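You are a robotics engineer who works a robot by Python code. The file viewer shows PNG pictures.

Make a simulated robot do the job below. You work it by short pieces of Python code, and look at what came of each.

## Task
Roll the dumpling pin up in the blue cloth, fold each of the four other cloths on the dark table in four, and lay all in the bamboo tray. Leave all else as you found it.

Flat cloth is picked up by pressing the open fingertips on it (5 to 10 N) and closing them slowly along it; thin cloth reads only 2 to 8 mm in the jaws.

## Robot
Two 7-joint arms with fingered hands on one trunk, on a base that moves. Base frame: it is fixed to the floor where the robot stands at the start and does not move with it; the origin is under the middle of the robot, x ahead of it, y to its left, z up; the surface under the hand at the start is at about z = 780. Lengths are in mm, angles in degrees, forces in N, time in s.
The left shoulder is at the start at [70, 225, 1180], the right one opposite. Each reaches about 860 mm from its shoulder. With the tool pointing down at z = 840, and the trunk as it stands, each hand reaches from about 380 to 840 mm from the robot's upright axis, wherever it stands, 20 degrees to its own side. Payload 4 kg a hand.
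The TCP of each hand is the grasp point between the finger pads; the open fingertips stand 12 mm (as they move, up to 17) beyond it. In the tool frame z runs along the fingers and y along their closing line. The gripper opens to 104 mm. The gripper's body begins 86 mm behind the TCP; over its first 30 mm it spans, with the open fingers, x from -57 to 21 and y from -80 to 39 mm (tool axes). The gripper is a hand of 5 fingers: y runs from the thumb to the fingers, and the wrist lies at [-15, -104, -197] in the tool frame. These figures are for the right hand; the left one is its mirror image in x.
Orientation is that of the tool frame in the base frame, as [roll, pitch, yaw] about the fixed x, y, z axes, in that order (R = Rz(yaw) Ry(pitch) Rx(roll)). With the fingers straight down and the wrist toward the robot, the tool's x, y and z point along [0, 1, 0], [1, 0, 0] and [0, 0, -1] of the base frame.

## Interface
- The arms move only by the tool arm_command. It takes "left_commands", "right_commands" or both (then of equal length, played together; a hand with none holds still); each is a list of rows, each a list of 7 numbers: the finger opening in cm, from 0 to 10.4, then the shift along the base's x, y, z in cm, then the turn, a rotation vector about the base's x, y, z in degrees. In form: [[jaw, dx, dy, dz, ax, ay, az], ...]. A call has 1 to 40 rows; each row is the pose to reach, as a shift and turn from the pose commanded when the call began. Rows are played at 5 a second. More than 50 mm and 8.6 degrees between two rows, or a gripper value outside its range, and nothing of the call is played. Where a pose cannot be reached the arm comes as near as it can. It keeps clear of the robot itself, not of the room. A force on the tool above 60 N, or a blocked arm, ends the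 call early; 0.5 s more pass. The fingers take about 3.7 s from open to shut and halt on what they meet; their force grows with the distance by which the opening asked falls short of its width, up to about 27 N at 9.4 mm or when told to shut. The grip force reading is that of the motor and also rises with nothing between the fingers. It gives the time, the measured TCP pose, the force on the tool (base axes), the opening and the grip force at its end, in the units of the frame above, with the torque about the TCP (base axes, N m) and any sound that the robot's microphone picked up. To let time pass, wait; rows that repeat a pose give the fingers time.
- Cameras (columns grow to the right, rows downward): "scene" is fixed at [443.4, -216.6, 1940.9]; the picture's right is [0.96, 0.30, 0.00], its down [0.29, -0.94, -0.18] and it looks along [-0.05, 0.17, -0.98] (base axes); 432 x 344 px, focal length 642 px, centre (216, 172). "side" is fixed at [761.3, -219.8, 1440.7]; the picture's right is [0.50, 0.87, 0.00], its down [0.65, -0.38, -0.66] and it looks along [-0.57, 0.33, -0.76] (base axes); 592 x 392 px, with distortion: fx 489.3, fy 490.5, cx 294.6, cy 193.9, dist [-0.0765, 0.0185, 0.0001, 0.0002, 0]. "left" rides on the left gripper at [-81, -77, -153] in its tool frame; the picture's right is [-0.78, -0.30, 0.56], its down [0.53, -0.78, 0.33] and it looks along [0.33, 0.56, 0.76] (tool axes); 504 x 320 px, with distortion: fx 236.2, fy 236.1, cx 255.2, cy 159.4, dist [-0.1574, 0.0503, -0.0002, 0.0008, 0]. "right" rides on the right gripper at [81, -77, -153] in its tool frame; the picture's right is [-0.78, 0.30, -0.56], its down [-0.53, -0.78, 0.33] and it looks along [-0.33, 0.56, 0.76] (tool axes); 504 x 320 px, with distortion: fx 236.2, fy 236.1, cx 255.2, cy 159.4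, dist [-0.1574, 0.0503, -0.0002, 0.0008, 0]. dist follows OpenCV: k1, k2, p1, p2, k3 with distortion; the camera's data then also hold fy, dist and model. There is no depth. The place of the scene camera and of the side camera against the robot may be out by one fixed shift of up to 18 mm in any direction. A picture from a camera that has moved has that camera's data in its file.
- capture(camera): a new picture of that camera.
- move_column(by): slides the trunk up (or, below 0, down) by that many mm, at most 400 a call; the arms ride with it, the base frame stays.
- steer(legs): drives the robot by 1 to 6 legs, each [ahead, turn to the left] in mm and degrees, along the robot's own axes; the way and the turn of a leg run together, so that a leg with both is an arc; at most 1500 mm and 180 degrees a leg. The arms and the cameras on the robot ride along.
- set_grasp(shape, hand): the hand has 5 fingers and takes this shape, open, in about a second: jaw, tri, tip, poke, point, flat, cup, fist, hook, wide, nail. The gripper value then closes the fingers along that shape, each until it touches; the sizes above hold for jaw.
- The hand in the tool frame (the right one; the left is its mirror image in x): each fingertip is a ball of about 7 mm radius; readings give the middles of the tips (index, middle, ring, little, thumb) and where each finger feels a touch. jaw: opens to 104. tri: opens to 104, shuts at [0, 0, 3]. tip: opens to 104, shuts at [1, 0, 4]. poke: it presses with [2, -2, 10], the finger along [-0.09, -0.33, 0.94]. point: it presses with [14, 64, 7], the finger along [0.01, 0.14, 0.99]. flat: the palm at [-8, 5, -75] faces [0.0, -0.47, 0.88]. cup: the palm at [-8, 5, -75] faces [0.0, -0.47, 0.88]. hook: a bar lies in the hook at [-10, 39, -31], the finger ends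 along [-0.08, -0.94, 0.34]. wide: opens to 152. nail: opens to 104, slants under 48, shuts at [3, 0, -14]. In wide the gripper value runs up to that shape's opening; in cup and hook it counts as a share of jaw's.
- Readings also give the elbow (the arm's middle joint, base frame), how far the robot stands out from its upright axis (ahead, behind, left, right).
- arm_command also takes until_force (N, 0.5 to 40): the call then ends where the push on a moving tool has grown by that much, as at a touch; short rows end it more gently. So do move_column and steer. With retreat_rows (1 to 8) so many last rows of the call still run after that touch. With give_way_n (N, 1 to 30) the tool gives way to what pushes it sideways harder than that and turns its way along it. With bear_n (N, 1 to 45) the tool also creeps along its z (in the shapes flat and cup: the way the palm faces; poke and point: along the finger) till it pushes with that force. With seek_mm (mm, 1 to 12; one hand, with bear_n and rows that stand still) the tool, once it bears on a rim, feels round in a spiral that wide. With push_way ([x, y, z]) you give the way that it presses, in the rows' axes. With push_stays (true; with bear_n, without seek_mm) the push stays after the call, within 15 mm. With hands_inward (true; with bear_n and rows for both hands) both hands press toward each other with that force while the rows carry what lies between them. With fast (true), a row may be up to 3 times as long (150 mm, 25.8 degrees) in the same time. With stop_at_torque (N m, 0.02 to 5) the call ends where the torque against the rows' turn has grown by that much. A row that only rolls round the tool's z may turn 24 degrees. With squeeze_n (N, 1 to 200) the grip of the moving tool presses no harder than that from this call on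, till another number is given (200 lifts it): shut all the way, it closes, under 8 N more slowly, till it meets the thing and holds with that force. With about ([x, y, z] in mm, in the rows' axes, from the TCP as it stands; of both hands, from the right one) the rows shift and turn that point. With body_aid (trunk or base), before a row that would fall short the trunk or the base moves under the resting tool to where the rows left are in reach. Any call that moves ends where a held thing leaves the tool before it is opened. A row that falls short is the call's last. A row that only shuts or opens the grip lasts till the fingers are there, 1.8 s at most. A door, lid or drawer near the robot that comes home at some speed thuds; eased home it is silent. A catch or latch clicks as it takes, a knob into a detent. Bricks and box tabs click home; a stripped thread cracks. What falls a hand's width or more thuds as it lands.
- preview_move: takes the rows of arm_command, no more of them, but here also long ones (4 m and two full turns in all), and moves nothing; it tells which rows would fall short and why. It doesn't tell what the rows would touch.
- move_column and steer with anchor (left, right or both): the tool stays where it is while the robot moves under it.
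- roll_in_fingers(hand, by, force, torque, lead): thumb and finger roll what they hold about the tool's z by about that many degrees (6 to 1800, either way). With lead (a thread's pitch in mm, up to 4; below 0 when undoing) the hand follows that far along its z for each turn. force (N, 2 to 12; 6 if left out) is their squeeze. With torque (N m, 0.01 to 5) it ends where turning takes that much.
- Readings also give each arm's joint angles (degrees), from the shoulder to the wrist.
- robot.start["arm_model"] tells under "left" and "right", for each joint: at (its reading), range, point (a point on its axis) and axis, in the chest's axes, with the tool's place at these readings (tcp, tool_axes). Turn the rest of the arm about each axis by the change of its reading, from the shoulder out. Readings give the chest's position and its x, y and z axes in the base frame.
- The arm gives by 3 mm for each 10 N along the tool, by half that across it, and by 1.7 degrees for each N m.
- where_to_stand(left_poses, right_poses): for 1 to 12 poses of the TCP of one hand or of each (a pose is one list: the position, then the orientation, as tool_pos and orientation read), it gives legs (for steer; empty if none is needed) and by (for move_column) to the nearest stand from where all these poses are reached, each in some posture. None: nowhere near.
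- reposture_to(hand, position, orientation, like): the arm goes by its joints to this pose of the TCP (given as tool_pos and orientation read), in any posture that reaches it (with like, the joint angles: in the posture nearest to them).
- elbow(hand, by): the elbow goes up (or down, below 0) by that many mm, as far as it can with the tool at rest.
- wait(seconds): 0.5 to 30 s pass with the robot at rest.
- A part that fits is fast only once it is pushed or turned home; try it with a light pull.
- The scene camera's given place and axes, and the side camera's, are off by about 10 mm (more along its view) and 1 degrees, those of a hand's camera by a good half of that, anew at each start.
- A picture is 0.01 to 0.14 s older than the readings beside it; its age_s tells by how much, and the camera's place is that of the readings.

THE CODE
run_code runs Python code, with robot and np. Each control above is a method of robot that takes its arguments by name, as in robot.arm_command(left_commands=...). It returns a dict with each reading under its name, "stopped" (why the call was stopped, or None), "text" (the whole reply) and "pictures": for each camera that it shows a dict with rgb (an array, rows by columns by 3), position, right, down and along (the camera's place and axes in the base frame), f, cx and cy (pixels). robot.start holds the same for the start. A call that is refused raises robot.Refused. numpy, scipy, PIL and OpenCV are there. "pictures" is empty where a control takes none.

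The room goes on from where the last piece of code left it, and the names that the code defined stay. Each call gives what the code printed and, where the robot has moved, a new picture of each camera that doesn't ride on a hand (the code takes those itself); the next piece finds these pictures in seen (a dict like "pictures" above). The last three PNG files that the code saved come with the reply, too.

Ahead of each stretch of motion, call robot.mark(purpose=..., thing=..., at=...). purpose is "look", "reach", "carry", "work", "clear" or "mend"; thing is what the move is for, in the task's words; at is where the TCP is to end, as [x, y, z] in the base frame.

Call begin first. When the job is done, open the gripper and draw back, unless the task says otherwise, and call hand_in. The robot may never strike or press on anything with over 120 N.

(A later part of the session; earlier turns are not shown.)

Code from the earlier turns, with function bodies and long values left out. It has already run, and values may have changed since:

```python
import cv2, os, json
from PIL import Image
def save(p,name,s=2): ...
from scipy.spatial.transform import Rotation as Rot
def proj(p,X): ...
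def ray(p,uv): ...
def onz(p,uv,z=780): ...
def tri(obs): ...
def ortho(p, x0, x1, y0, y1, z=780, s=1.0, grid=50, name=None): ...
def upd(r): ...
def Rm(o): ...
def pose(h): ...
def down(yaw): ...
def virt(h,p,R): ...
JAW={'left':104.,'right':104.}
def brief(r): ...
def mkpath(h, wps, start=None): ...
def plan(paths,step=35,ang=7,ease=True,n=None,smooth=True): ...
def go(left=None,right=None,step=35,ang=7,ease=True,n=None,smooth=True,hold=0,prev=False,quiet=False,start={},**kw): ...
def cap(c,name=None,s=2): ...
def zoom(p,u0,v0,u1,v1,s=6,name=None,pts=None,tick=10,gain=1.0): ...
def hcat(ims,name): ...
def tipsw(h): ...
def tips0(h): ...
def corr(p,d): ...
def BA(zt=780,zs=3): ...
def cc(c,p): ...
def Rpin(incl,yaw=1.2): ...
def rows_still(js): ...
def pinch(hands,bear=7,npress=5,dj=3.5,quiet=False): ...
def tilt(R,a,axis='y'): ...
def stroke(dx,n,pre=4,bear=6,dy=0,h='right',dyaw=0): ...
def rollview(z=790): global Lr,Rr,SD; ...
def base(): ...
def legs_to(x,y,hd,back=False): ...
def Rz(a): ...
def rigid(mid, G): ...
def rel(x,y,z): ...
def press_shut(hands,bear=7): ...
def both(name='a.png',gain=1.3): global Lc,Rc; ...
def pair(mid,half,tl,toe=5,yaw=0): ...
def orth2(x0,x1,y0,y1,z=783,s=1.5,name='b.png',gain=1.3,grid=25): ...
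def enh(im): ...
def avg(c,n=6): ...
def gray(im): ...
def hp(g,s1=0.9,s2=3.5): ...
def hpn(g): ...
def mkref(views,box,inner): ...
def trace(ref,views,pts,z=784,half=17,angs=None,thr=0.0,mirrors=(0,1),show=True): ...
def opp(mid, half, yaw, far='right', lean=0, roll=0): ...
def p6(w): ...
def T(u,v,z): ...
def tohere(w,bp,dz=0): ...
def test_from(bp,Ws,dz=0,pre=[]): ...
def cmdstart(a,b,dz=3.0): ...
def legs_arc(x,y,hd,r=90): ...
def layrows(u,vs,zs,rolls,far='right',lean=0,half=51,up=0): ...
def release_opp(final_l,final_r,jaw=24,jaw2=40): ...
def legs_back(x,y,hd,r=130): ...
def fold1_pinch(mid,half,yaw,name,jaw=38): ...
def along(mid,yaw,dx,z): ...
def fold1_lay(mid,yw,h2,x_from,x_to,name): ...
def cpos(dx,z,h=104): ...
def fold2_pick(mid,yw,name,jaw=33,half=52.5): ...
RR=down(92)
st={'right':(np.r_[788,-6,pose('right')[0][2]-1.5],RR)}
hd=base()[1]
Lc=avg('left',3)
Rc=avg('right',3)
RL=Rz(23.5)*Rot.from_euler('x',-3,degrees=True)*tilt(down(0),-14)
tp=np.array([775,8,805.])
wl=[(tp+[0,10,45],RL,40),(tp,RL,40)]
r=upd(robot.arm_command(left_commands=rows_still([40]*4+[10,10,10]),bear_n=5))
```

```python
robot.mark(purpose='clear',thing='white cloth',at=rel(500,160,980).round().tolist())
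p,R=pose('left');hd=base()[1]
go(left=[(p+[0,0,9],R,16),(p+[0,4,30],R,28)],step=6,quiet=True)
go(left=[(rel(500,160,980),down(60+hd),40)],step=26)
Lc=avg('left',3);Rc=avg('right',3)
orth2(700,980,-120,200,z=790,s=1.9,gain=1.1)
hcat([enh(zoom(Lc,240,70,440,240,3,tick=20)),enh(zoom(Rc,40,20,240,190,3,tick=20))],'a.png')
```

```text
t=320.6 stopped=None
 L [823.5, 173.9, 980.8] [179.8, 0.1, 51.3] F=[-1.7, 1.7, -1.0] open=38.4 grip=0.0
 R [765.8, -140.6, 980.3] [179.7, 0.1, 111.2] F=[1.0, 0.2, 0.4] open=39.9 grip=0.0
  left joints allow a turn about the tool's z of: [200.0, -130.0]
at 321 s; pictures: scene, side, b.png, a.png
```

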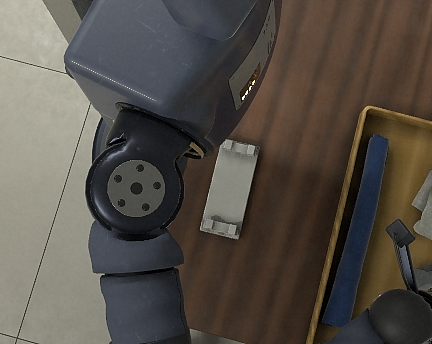

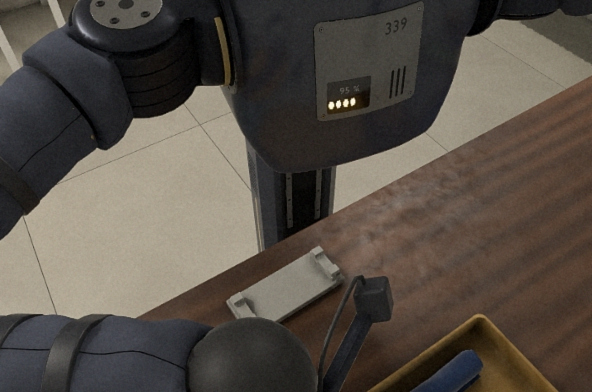

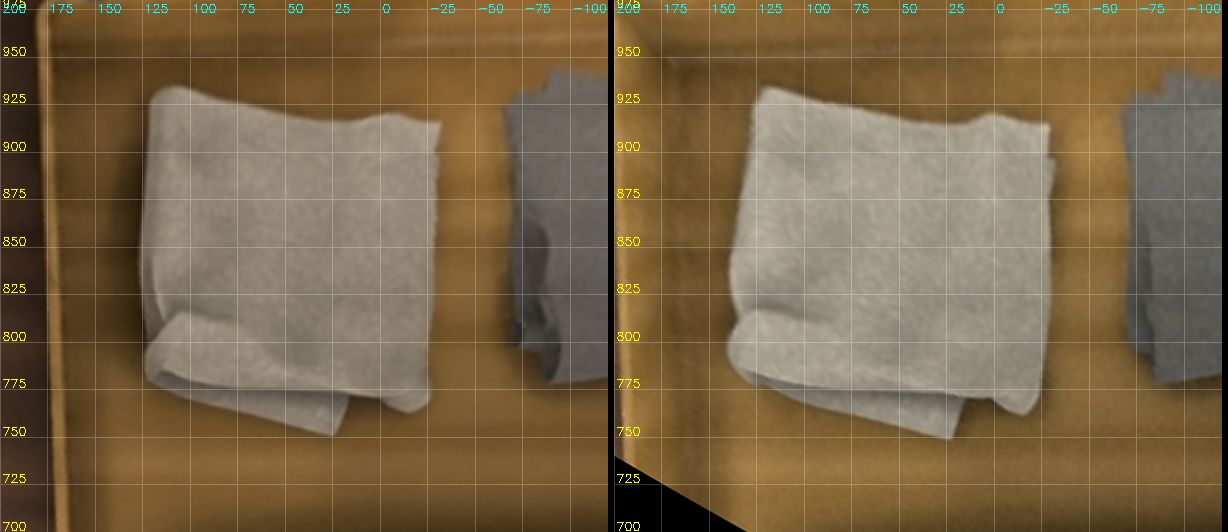

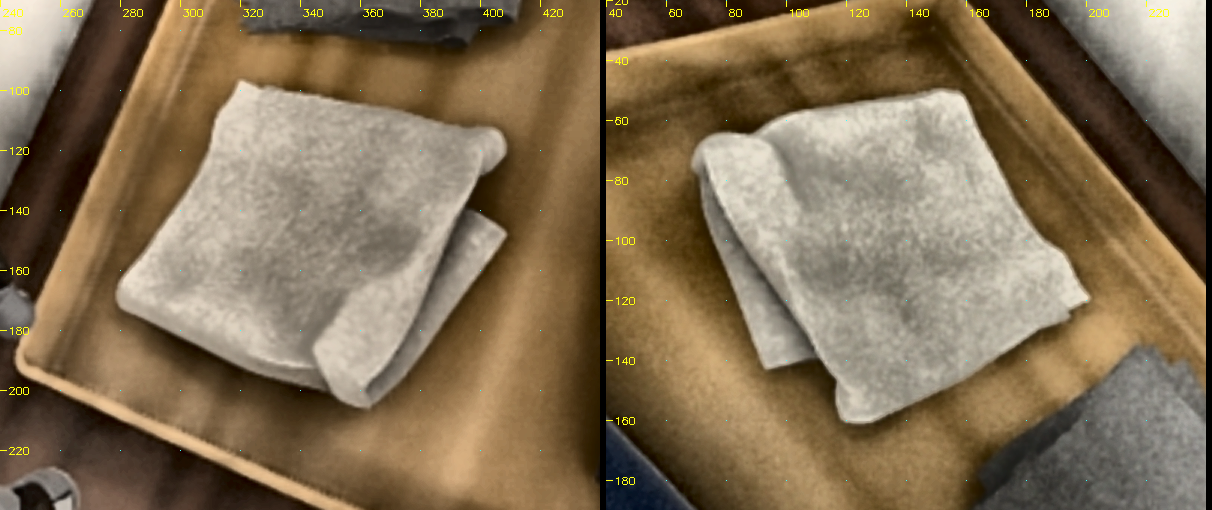

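```python
lg=legs_back(150,945,0);print(lg)
robot.mark(purpose='reach',thing='green cloth',at=[640,790,980])
r=upd(robot.steer(legs=lg)); brief(r); print(base())
Lc=avg('left',4);Rc=avg('right',4);LG,RG=Lc,Rc
orth2(650,1030,760,1140,z=781,s=1.6,gain=1.1)
```

```text
[[-176.7, -77.9], [-734.9, 0], [0, 86.5]]
t=331.7 stopped=None
 L [620.8, 1115.2, 980.8] [179.9, 0.0, 60.8] F=[0.2, 0.4, -0.1] open=38.7 grip=0.0
 R [615.2, 795.8, 980.4] [179.9, 0.0, 120.7] F=[1.1, 0.0, 1.5] open=39.9 grip=0.1
(array([123.2, 948.1]), 0.8594581765723345)
at 332 s; pictures: scene, side, b.png
```

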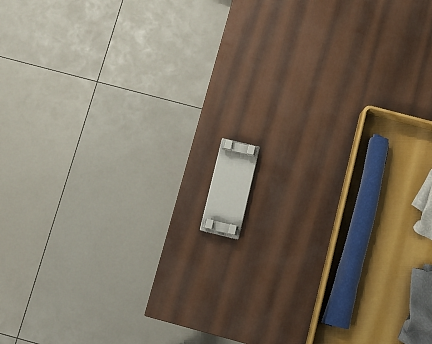

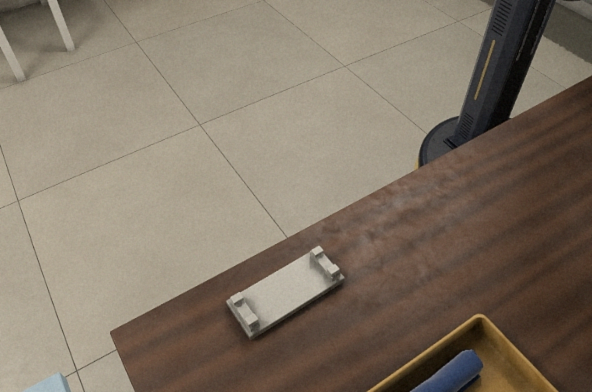

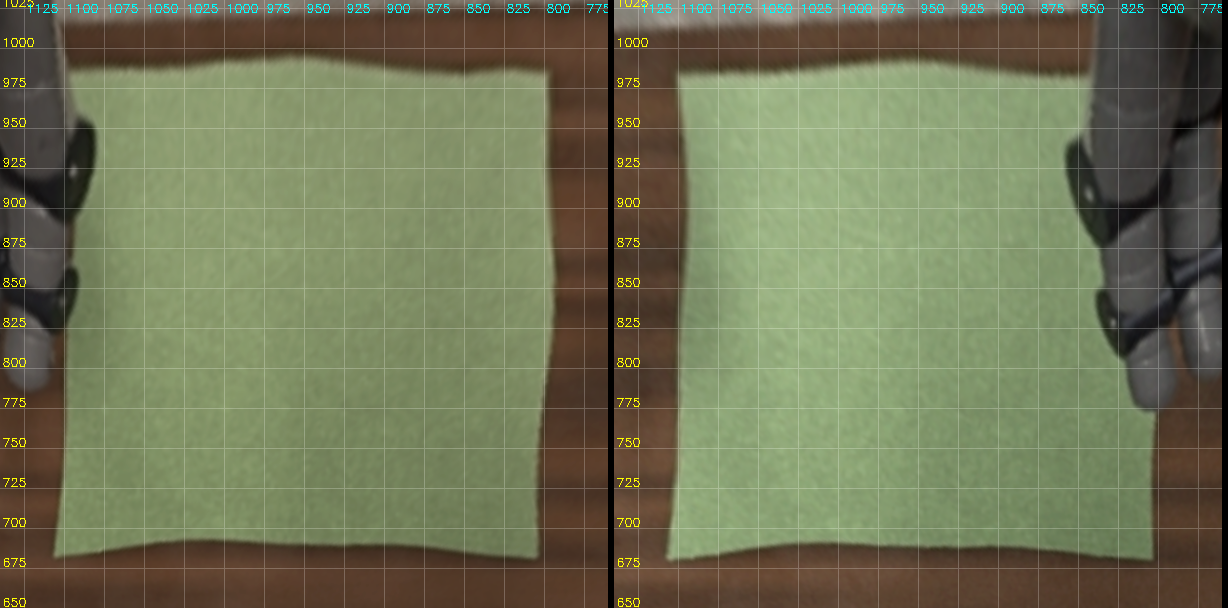

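```python
mid=np.array([838,945.5]);yw=-1.0
h2=fold1_pinch(mid,121.5,yw,'green cloth',jaw=27);print(h2)
both(gain=1.1)
```

```text
11 rows: every row is in reach
t=338.2 stopped=None
 L [840.0, 1063.2, 791.4] [179.5, 0.3, 86.7] F=[-0.6, -1.5, 7.6] open=4.8 grip=27.2
 R [835.1, 825.1, 792.5] [179.5, -0.4, 91.1] F=[-1.0, 1.8, 8.0] open=0.0 grip=27.3
  left joints allow a turn about the tool's z of: [20.0, -50.0]
  right joints allow a turn about the tool's z of: [60.0, -60.0]
t=340.0 stopped=None
 L [839.7, 1062.1, 847.0] [178.0, -0.2, 87.0] F=[0.1, -0.1, -1.6] open=0.0 grip=27.3
 R [835.8, 828.2, 847.7] [178.0, 0.1, 91.0] F=[-0.6, -0.8, -0.1] open=0.0 grip=27.1
  left joints allow a turn about the tool's z of: [20.0, -70.0]
  right joints allow a turn about the tool's z of: [70.0, -70.0]
117.07520732713424
at 340 s; pictures: scene, side, a.png
```

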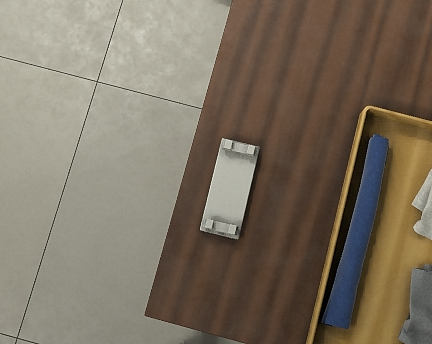

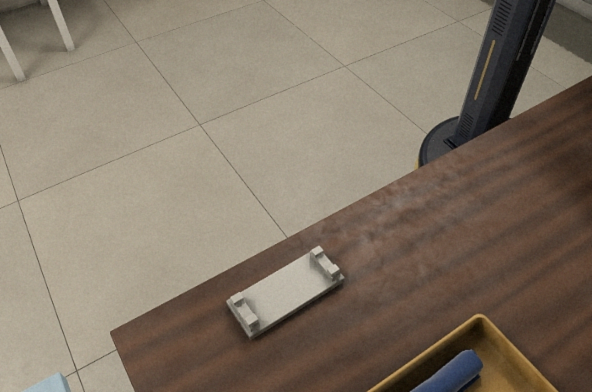

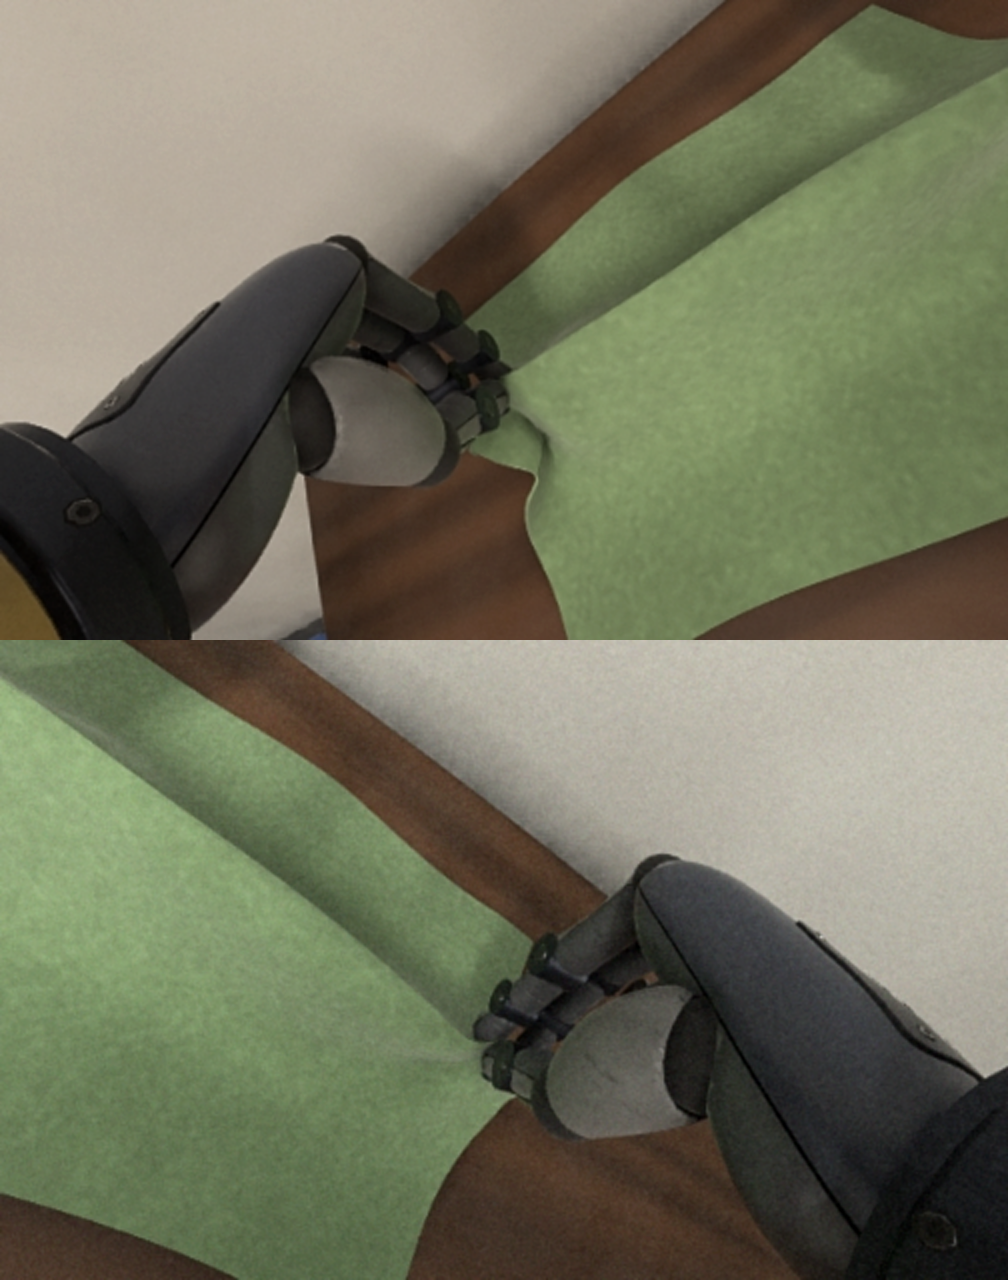

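```python
import inspect
print(pose('left'),pose('right'),base(),JAW)
both()
```

```text
(array([ 839.7, 1062.1,  847. ]), Rotation.from_matrix(array([[ 0.05233564,  0.99801482,  0.03503424],
                            [ 0.99862345, -0.05242573,  0.00165725],
                            [ 0.00349065,  0.03489928, -0.99938474]]))) (array([835.8, 828.2, 847.7]), Rotation.from_matrix(array([[-0.01745238,  0.99923755,  0.03492462],
                            [ 0.99984617,  0.01750268, -0.00113492],
                            [-0.00174533,  0.03489944, -0.9993893 ]]))) (array([123.2, 948.4]), 0.8250847010545246) {'left': 0.0, 'right': 0.0}
at 340 s; pictures: a.png
```

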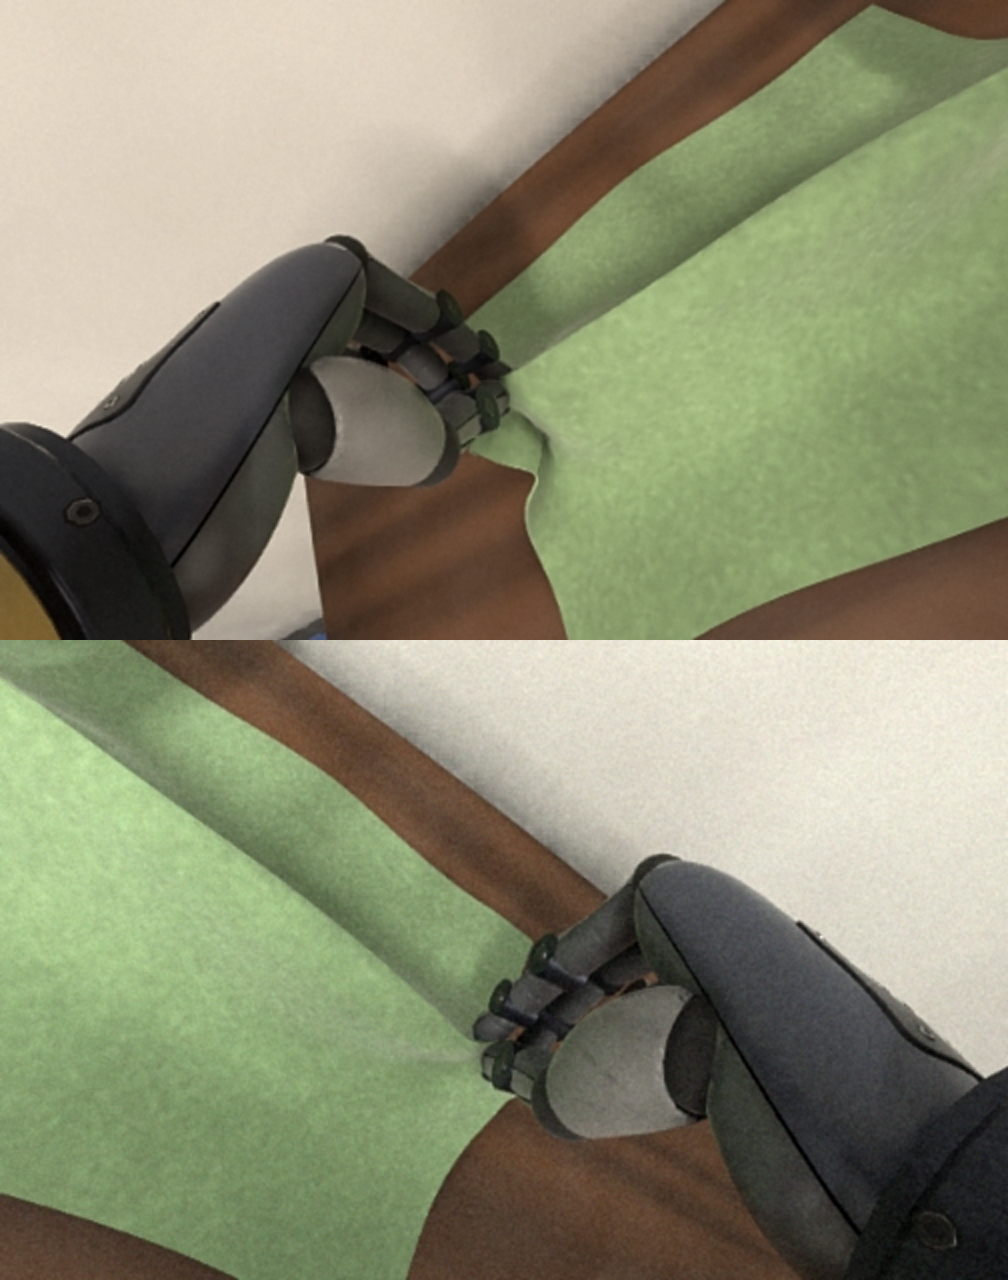

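```python
print(mid,yw,h2)
W=[pair(along(mid,yw,0,930),h2,-5,2,yw),pair(along(mid,yw,-20,965),h2,-10,2,yw)]
wl=[w[0] for w in W];wr=[w[1] for w in W]
r=go(right=wr,left=wl,prev=True)
if 'every row is in reach' in r['text']:
    robot.mark(purpose='work',thing='green cloth: first fold',at=wr[-1][0].round().tolist())
    go(right=wr,left=wl,step=16)
both()
```

```text
[838.  945.5] -1.0 117.07520732713424
5 rows: every row is in reach
t=342.5 stopped=None
 L [820.1, 1063.3, 964.5] [170.2, -0.3, 87.2] F=[0.0, 2.1, -0.2] open=0.0 grip=27.4
 R [816.0, 828.8, 964.5] [170.2, 0.4, 90.9] F=[-0.6, 1.5, 0.6] open=0.0 grip=27.2
  left joints allow a turn about the tool's z of: [30.0, -100.0]
  right joints allow a turn about the tool's z of: [110.0, -110.0]
at 343 s; pictures: scene, side, a.png
```

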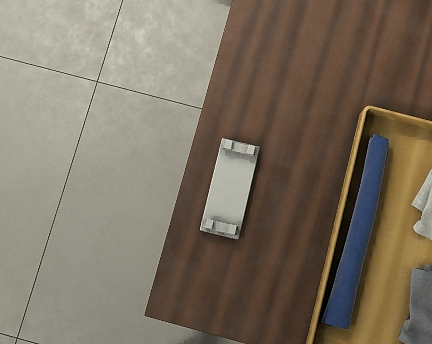

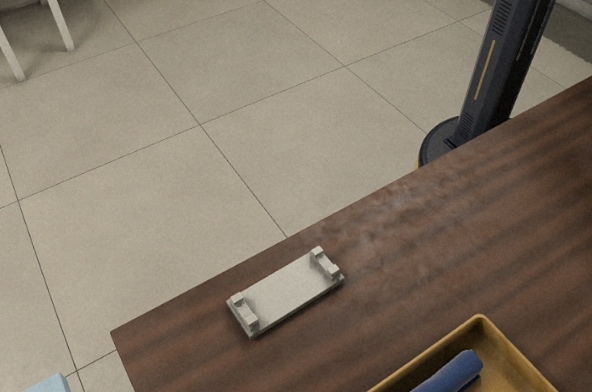

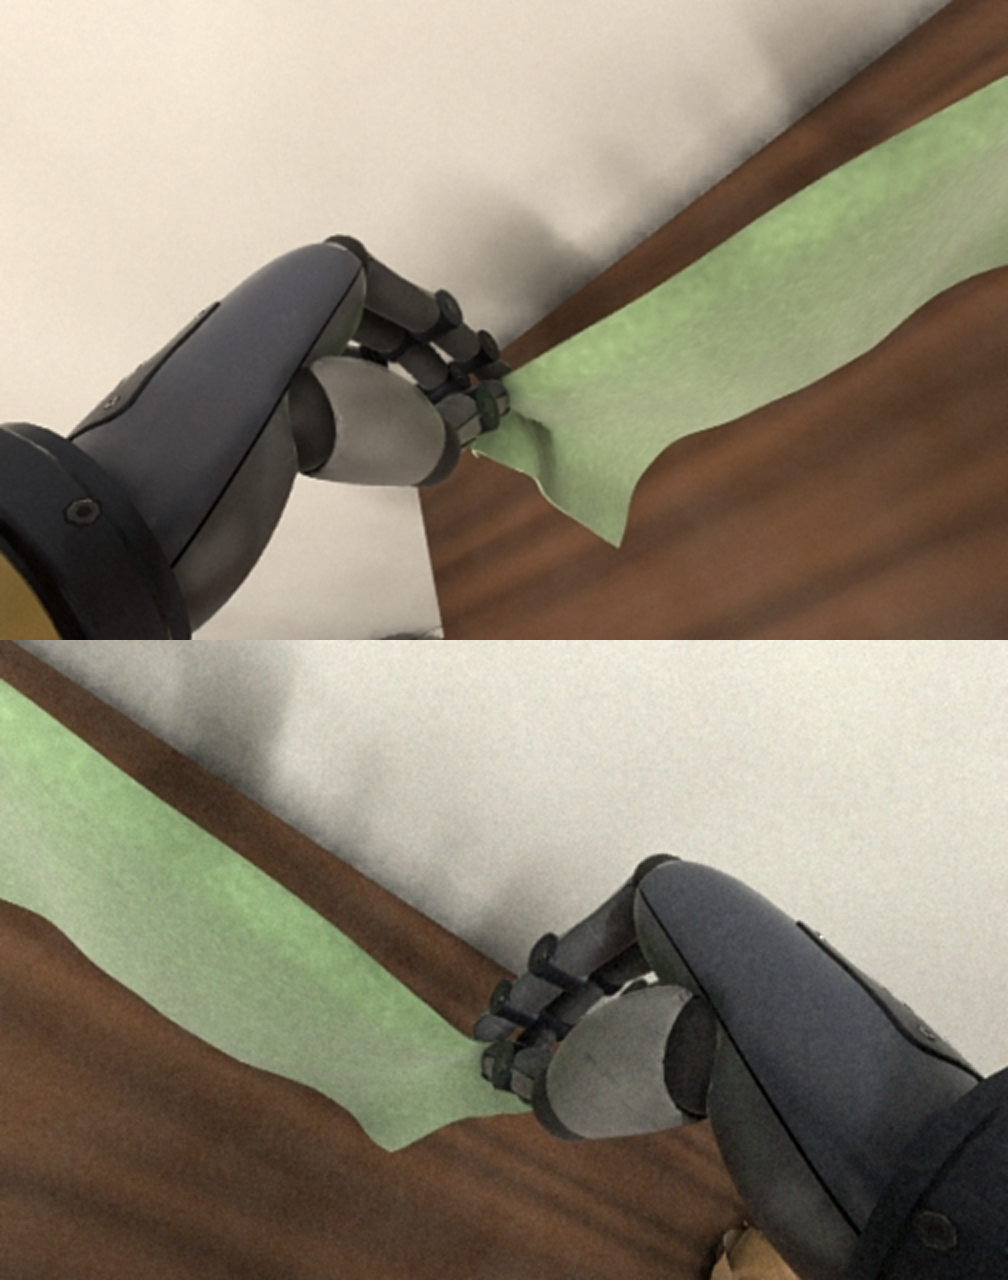

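```python
fold1_lay(mid,yw,h2,-55,-290,'green cloth')
Lc=avg('left',4);Rc=avg('right',4)
both()
orth2(480,780,750,1150,z=784,s=2)
```

```text
11 rows: every row is in reach
t=348.6 stopped=None
 L [549.6, 1068.6, 799.2] [149.8, -0.9, 87.1] F=[-0.6, 3.5, -1.5] open=0.0 grip=27.0
 R [545.4, 831.9, 799.6] [150.1, 1.0, 90.7] F=[-1.2, -0.4, -0.8] open=0.0 grip=26.7
  left joints allow a turn about the tool's z of: [100.0, -110.0]
  right joints allow a turn about the tool's z of: [100.0, -110.0]
t=352.5 stopped=None
 L [589.6, 1079.4, 939.8] [179.9, 0.0, 48.9] F=[-0.4, 1.4, -1.4] open=36.0 grip=0.1
 R [585.6, 819.4, 940.8] [179.7, 0.1, 129.1] F=[0.9, 0.6, -1.9] open=36.0 grip=0.0
  left joints allow a turn about the tool's z of: [10.0, -130.0]
  right joints allow a turn about the tool's z of: [130.0, -210.0]
at 353 s; pictures: scene, side, a.png, b.png
```

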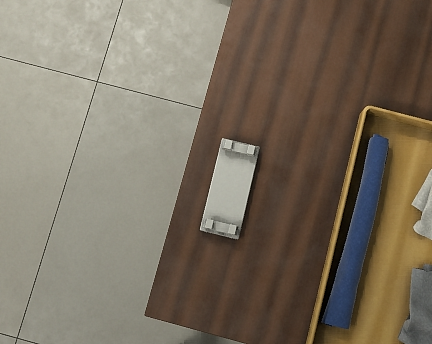

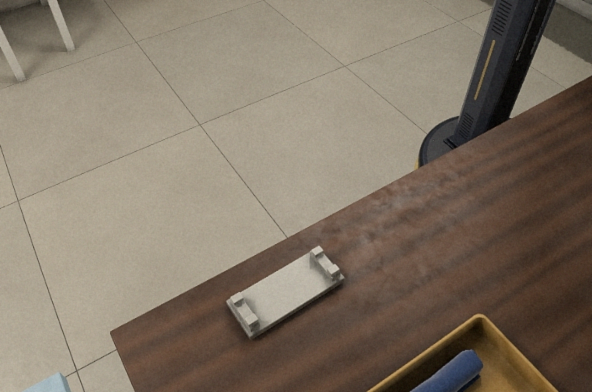

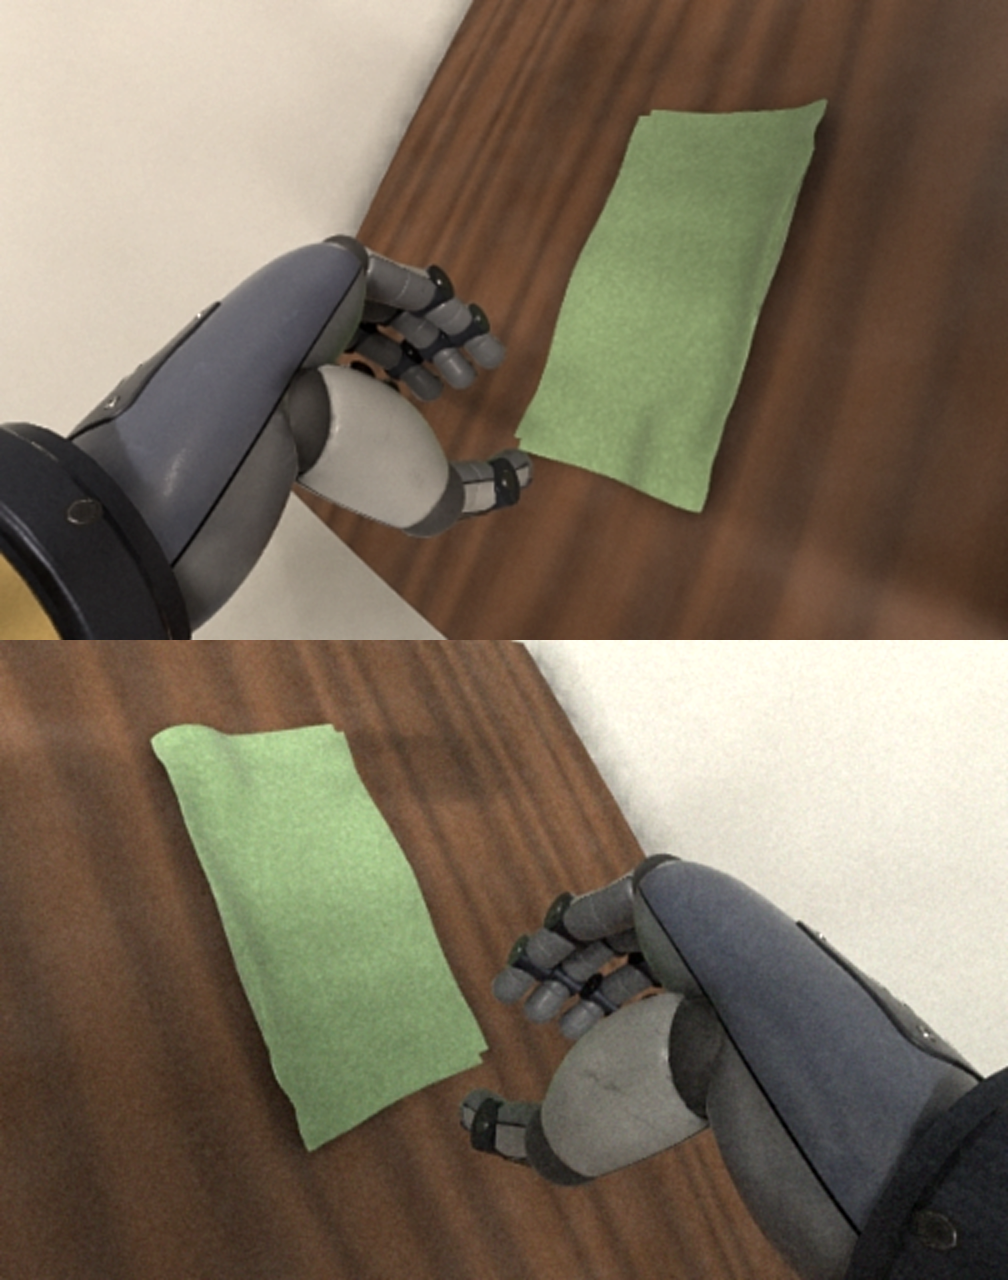

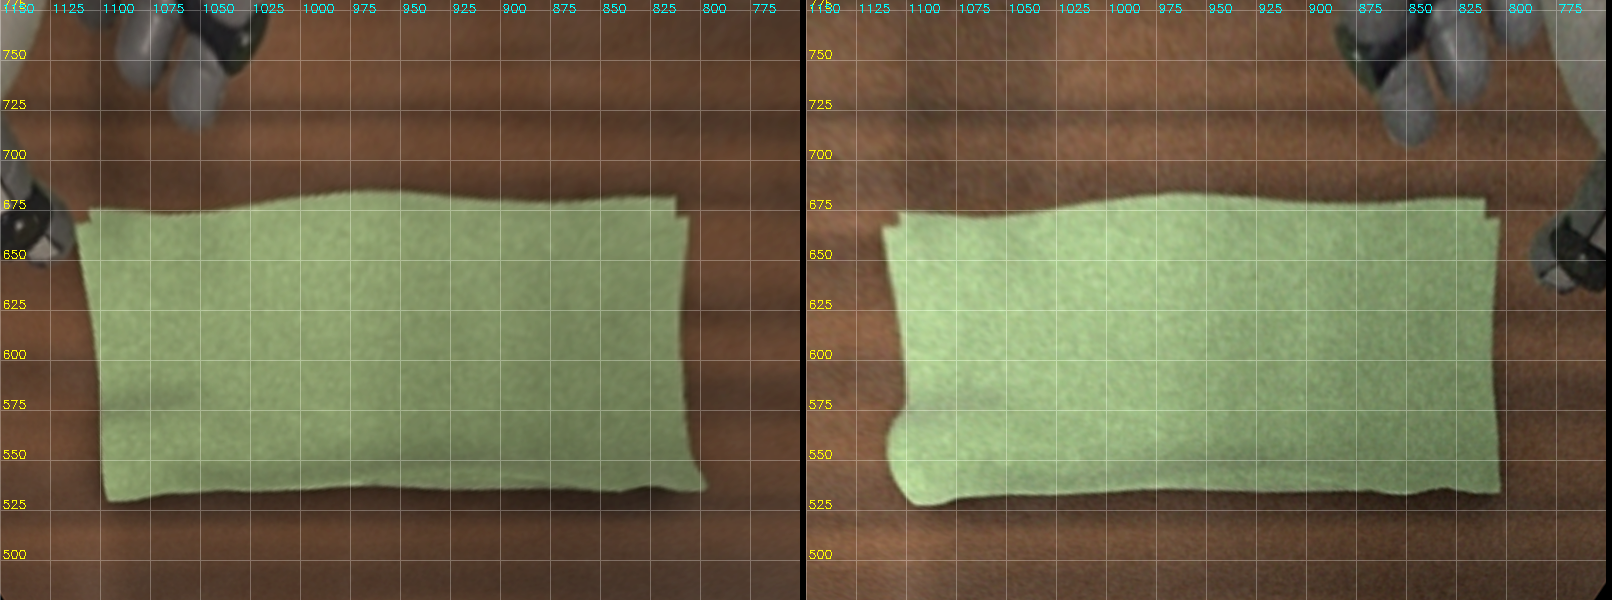

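```python
mid=np.array([611.,954.]); yw=2.0
for half in (48.5,50,52.5):
    jaw=28;G=Rz(yw)
    a,b=opp((*mid,796),half,yw); ha,hb=opp((*mid,835),half,yw)
    wl=[(np.r_[a[0][:2],885]+G.apply([0,52,0]),G*down(15),jaw),(*ha,jaw),(*a,jaw)]
    wr=[(np.r_[b[0][:2],885]+G.apply([0,-55,0]),G*down(165),jaw),(*hb,jaw),(*b,jaw)]
    W=[opp((*mid,z),half-1.5,yw) for z in (850,930,1000)]
    r=go(right=wr+[w[1] for w in W],left=wl+[w[0] for w in W],prev=True)
    r=go(right=wr,left=wl,prev=True)
```

```text
16 rows: every row is in reach
10 rows: every row is in reach
16 rows: every row is in reach
10 rows: every row is in reach
16 rows: every row is in reach
10 rows: every row is in reach
at 353 s; pictures: scene, side
```

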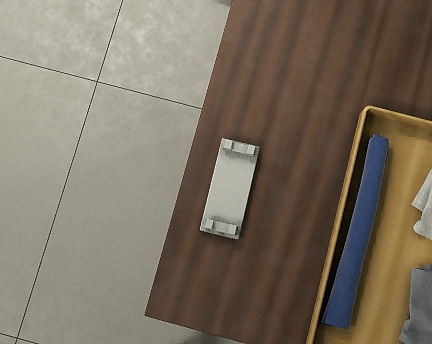

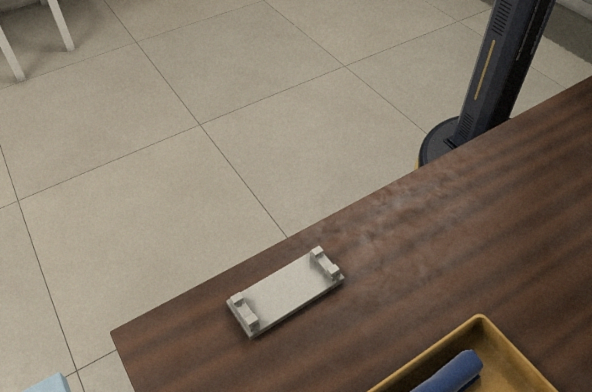

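```python
LGS,RGS=Lc,Rc
fold2_pick(mid,yw,'green cloth',jaw=28,half=49)
both()
```

```text
10 rows: every row is in reach
t=357.9 stopped=None
 L [561.6, 951.7, 792.0] [179.8, -0.2, 2.1] F=[-1.0, 1.4, 9.8] open=9.0 grip=26.8
 R [659.9, 958.0, 792.8] [179.3, 0.1, -178.2] F=[-0.8, 2.5, 9.5] open=5.7 grip=26.9
  left joints allow a turn about the tool's z of: [80.0, 0.0]
  right joints allow a turn about the tool's z of: [20.0, -70.0]
t=360.0 stopped=None
 L [563.8, 952.9, 848.5] [-179.8, 0.0, 2.1] F=[1.5, 1.4, -1.5] open=5.4 grip=26.9
 R [658.5, 955.7, 847.2] [179.8, -0.1, -178.1] F=[-1.0, 0.0, -1.1] open=0.0 grip=26.6
  left joints allow a turn about the tool's z of: [80.0, 0.0]
  right joints allow a turn about the tool's z of: [90.0, -120.0]
at 360 s; pictures: scene, side, a.png
```

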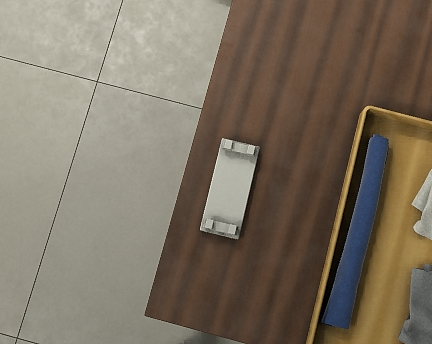

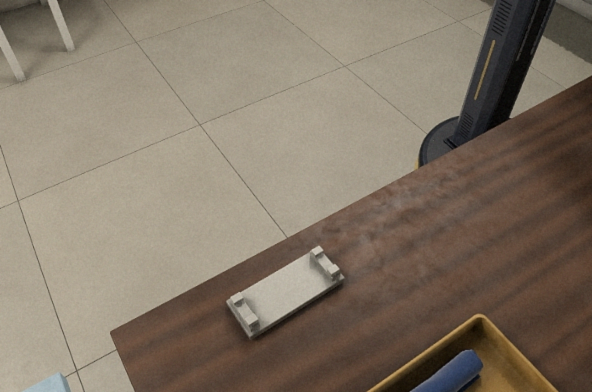

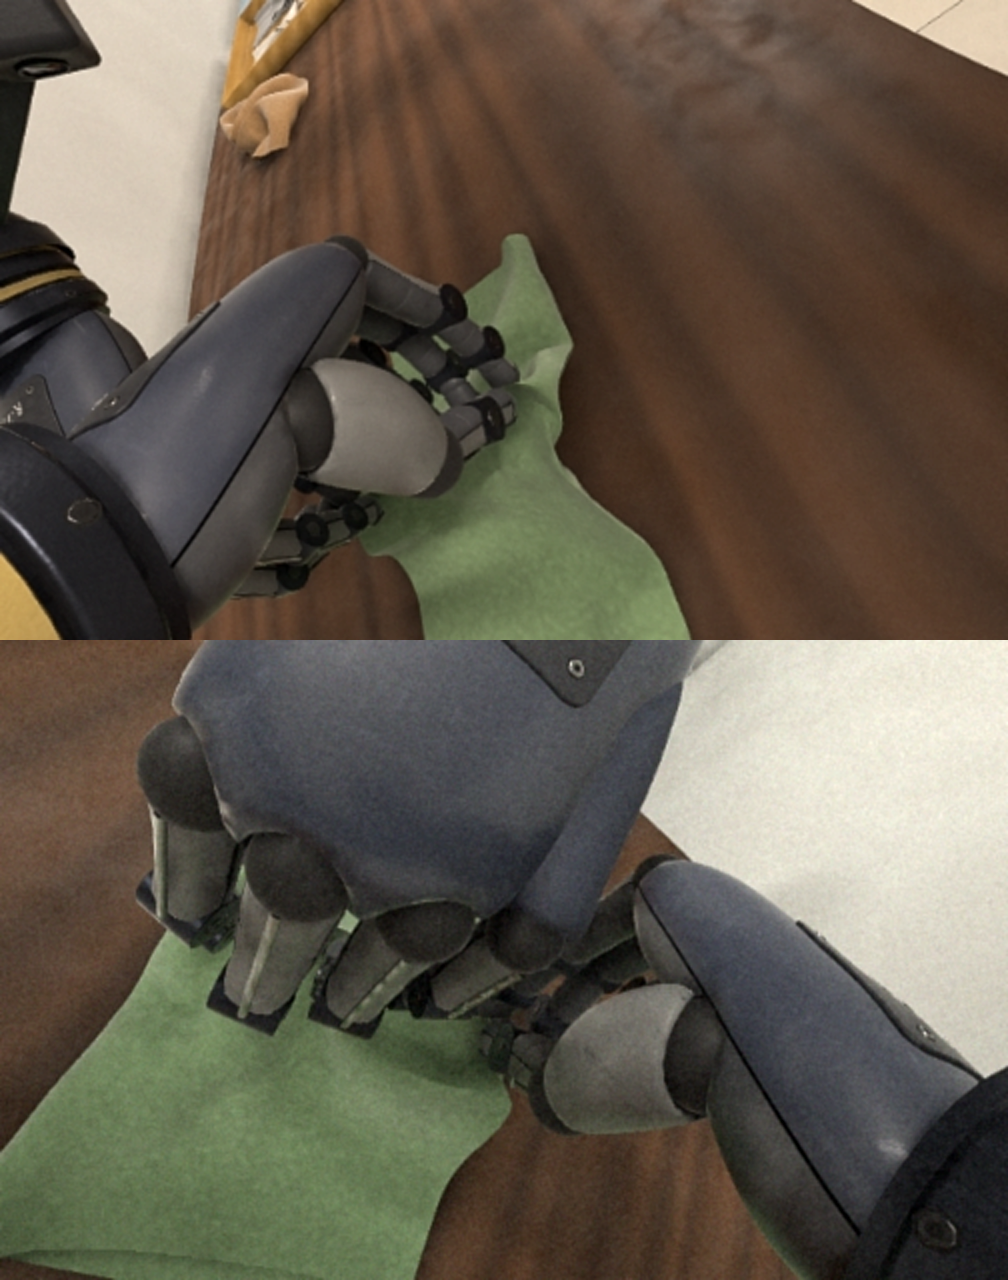

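```python
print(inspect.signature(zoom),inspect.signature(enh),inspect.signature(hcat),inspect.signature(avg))
La=avg('left',6);Ra=avg('right',6)
def crop(p,x0,y0,x1,y1,s=5,g=1.6):
    a=np.asarray(p['rgb']).astype(np.float32)[y0:y1,x0:x1]
    return np.clip(cv2.resize(a,None,fx=s,fy=s,interpolation=cv2.INTER_CUBIC)*g,0,255).astype(np.uint8)
Image.fromarray(crop(La,150,100,380,320,5,1.8)).save('a.png')
Image.fromarray(crop(Ra,0,120,300,320,4,1.8)).save('b.png')
```

```text
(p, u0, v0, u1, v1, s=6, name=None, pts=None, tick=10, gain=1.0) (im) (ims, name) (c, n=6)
at 360 s; pictures: a.png, b.png
```

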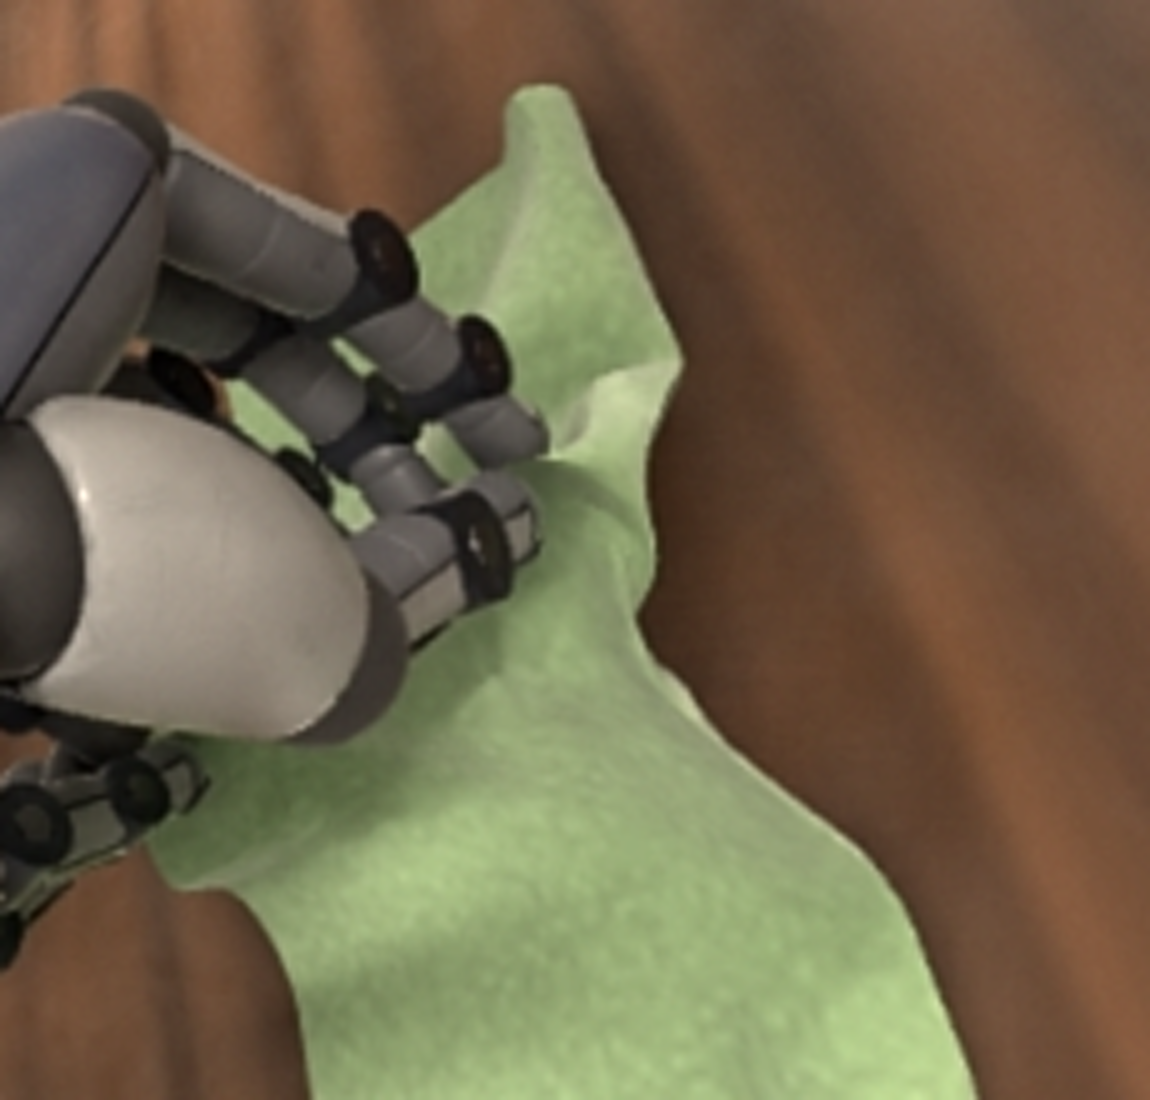

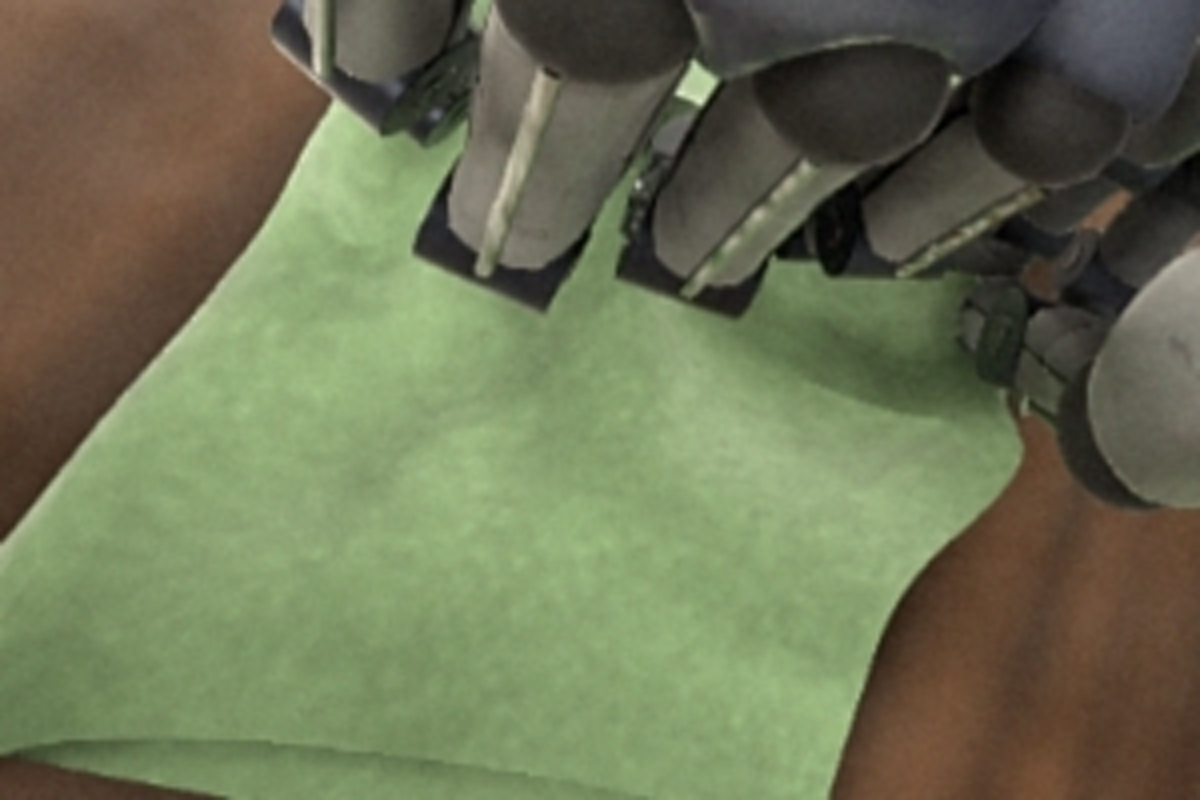

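```python
W=[opp((*mid,930),47.5,yw),opp((*mid,1000),47.5,yw)]
robot.mark(purpose='work',thing='green cloth: second fold',at=W[-1][1][0].round().tolist())
go(left=[w[0] for w in W],right=[w[1] for w in W],step=16)
both()
```

```text
t=362.8 stopped=None
 L [563.5, 953.0, 999.5] [-179.8, 0.0, 2.1] F=[1.8, 1.2, -0.8] open=5.4 grip=27.3
 R [658.1, 956.1, 999.2] [179.9, -0.2, -178.1] F=[-2.4, 1.2, -0.8] open=0.0 grip=26.9
  left joints allow a turn about the tool's z of: [80.0, -20.0]
  right joints allow a turn about the tool's z of: [90.0, -120.0]
at 364 s; pictures: scene, side, a.png
```

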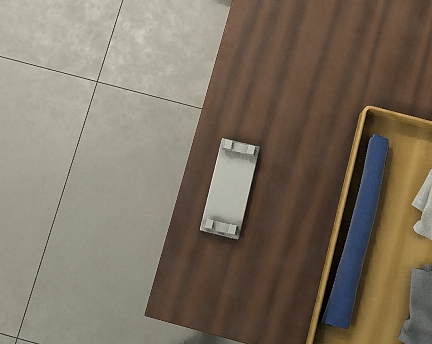

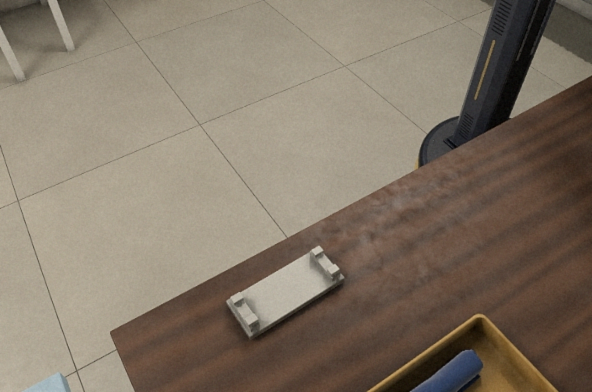

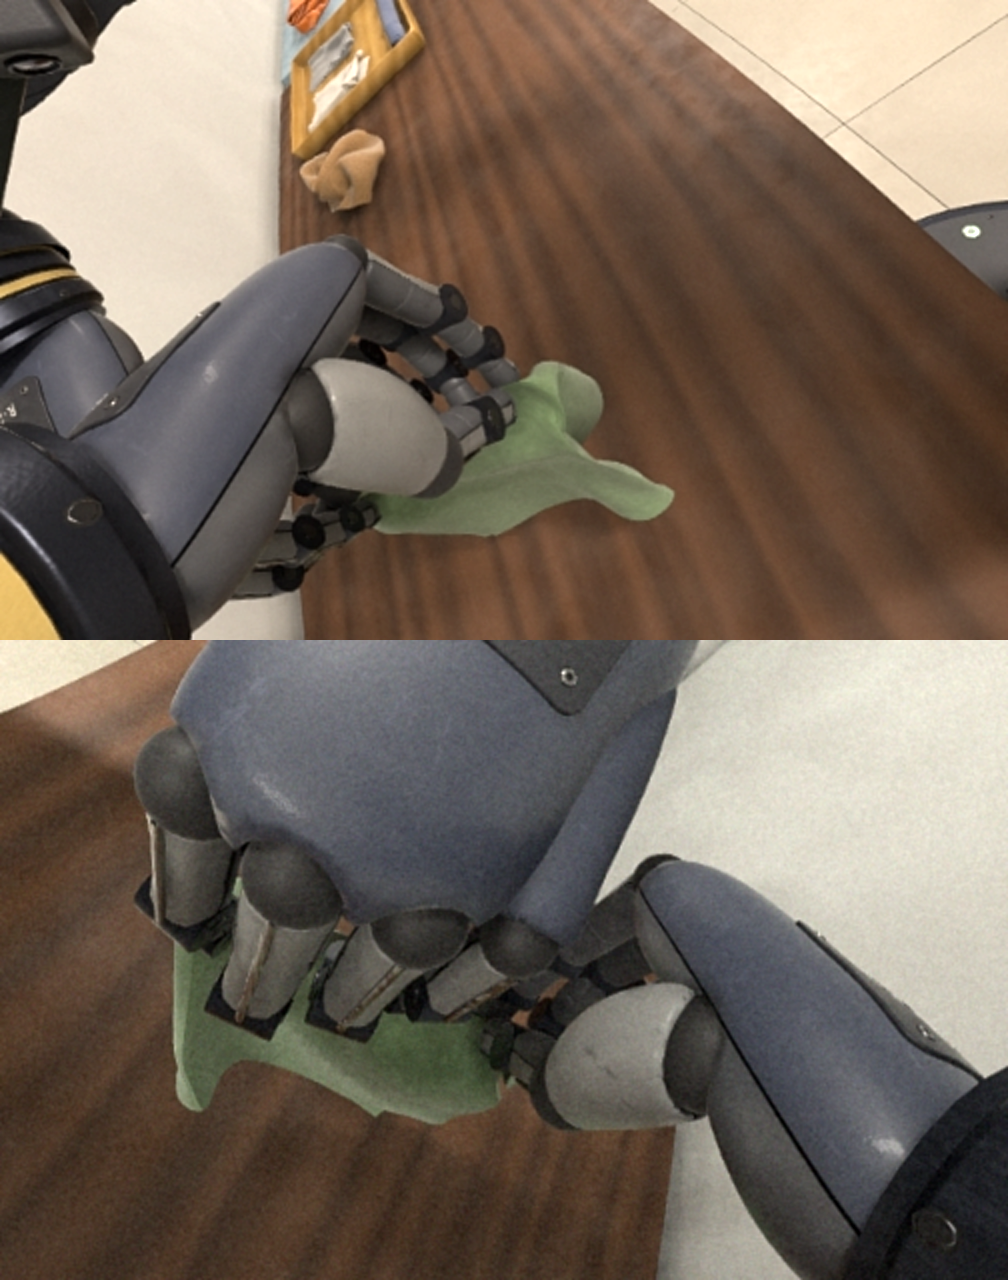

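```python
wl,wr=layrows(-20,[70,50,-25,-112,-150],[975,934,912,835,809],np.array([0,0,.25,.75,1])*8,lean=0,half=47.5,up=0)
for bp in [(290,70,-14),(270,70,-12),(270,65,-8),(255,65,-10)]:
    print(bp); test_from(bp,list(zip(wl,wr)))
print(legs_arc(270,70,-12,r=110))
```

```text
(290, 70, -14)
(290, 70, -14) 0 12 rows: every row is in reach
(270, 70, -12)
(270, 70, -12) 0 12 rows: every row is in reach
(270, 65, -8)
(270, 65, -8) 0 11 rows: every row is in reach
(255, 65, -10)
(255, 65, -10) 0 12 rows: every row is in reach
[[0, -86.4], [781.5, 0], [141.3, 73.6]]
at 365 s; pictures: scene, side
```

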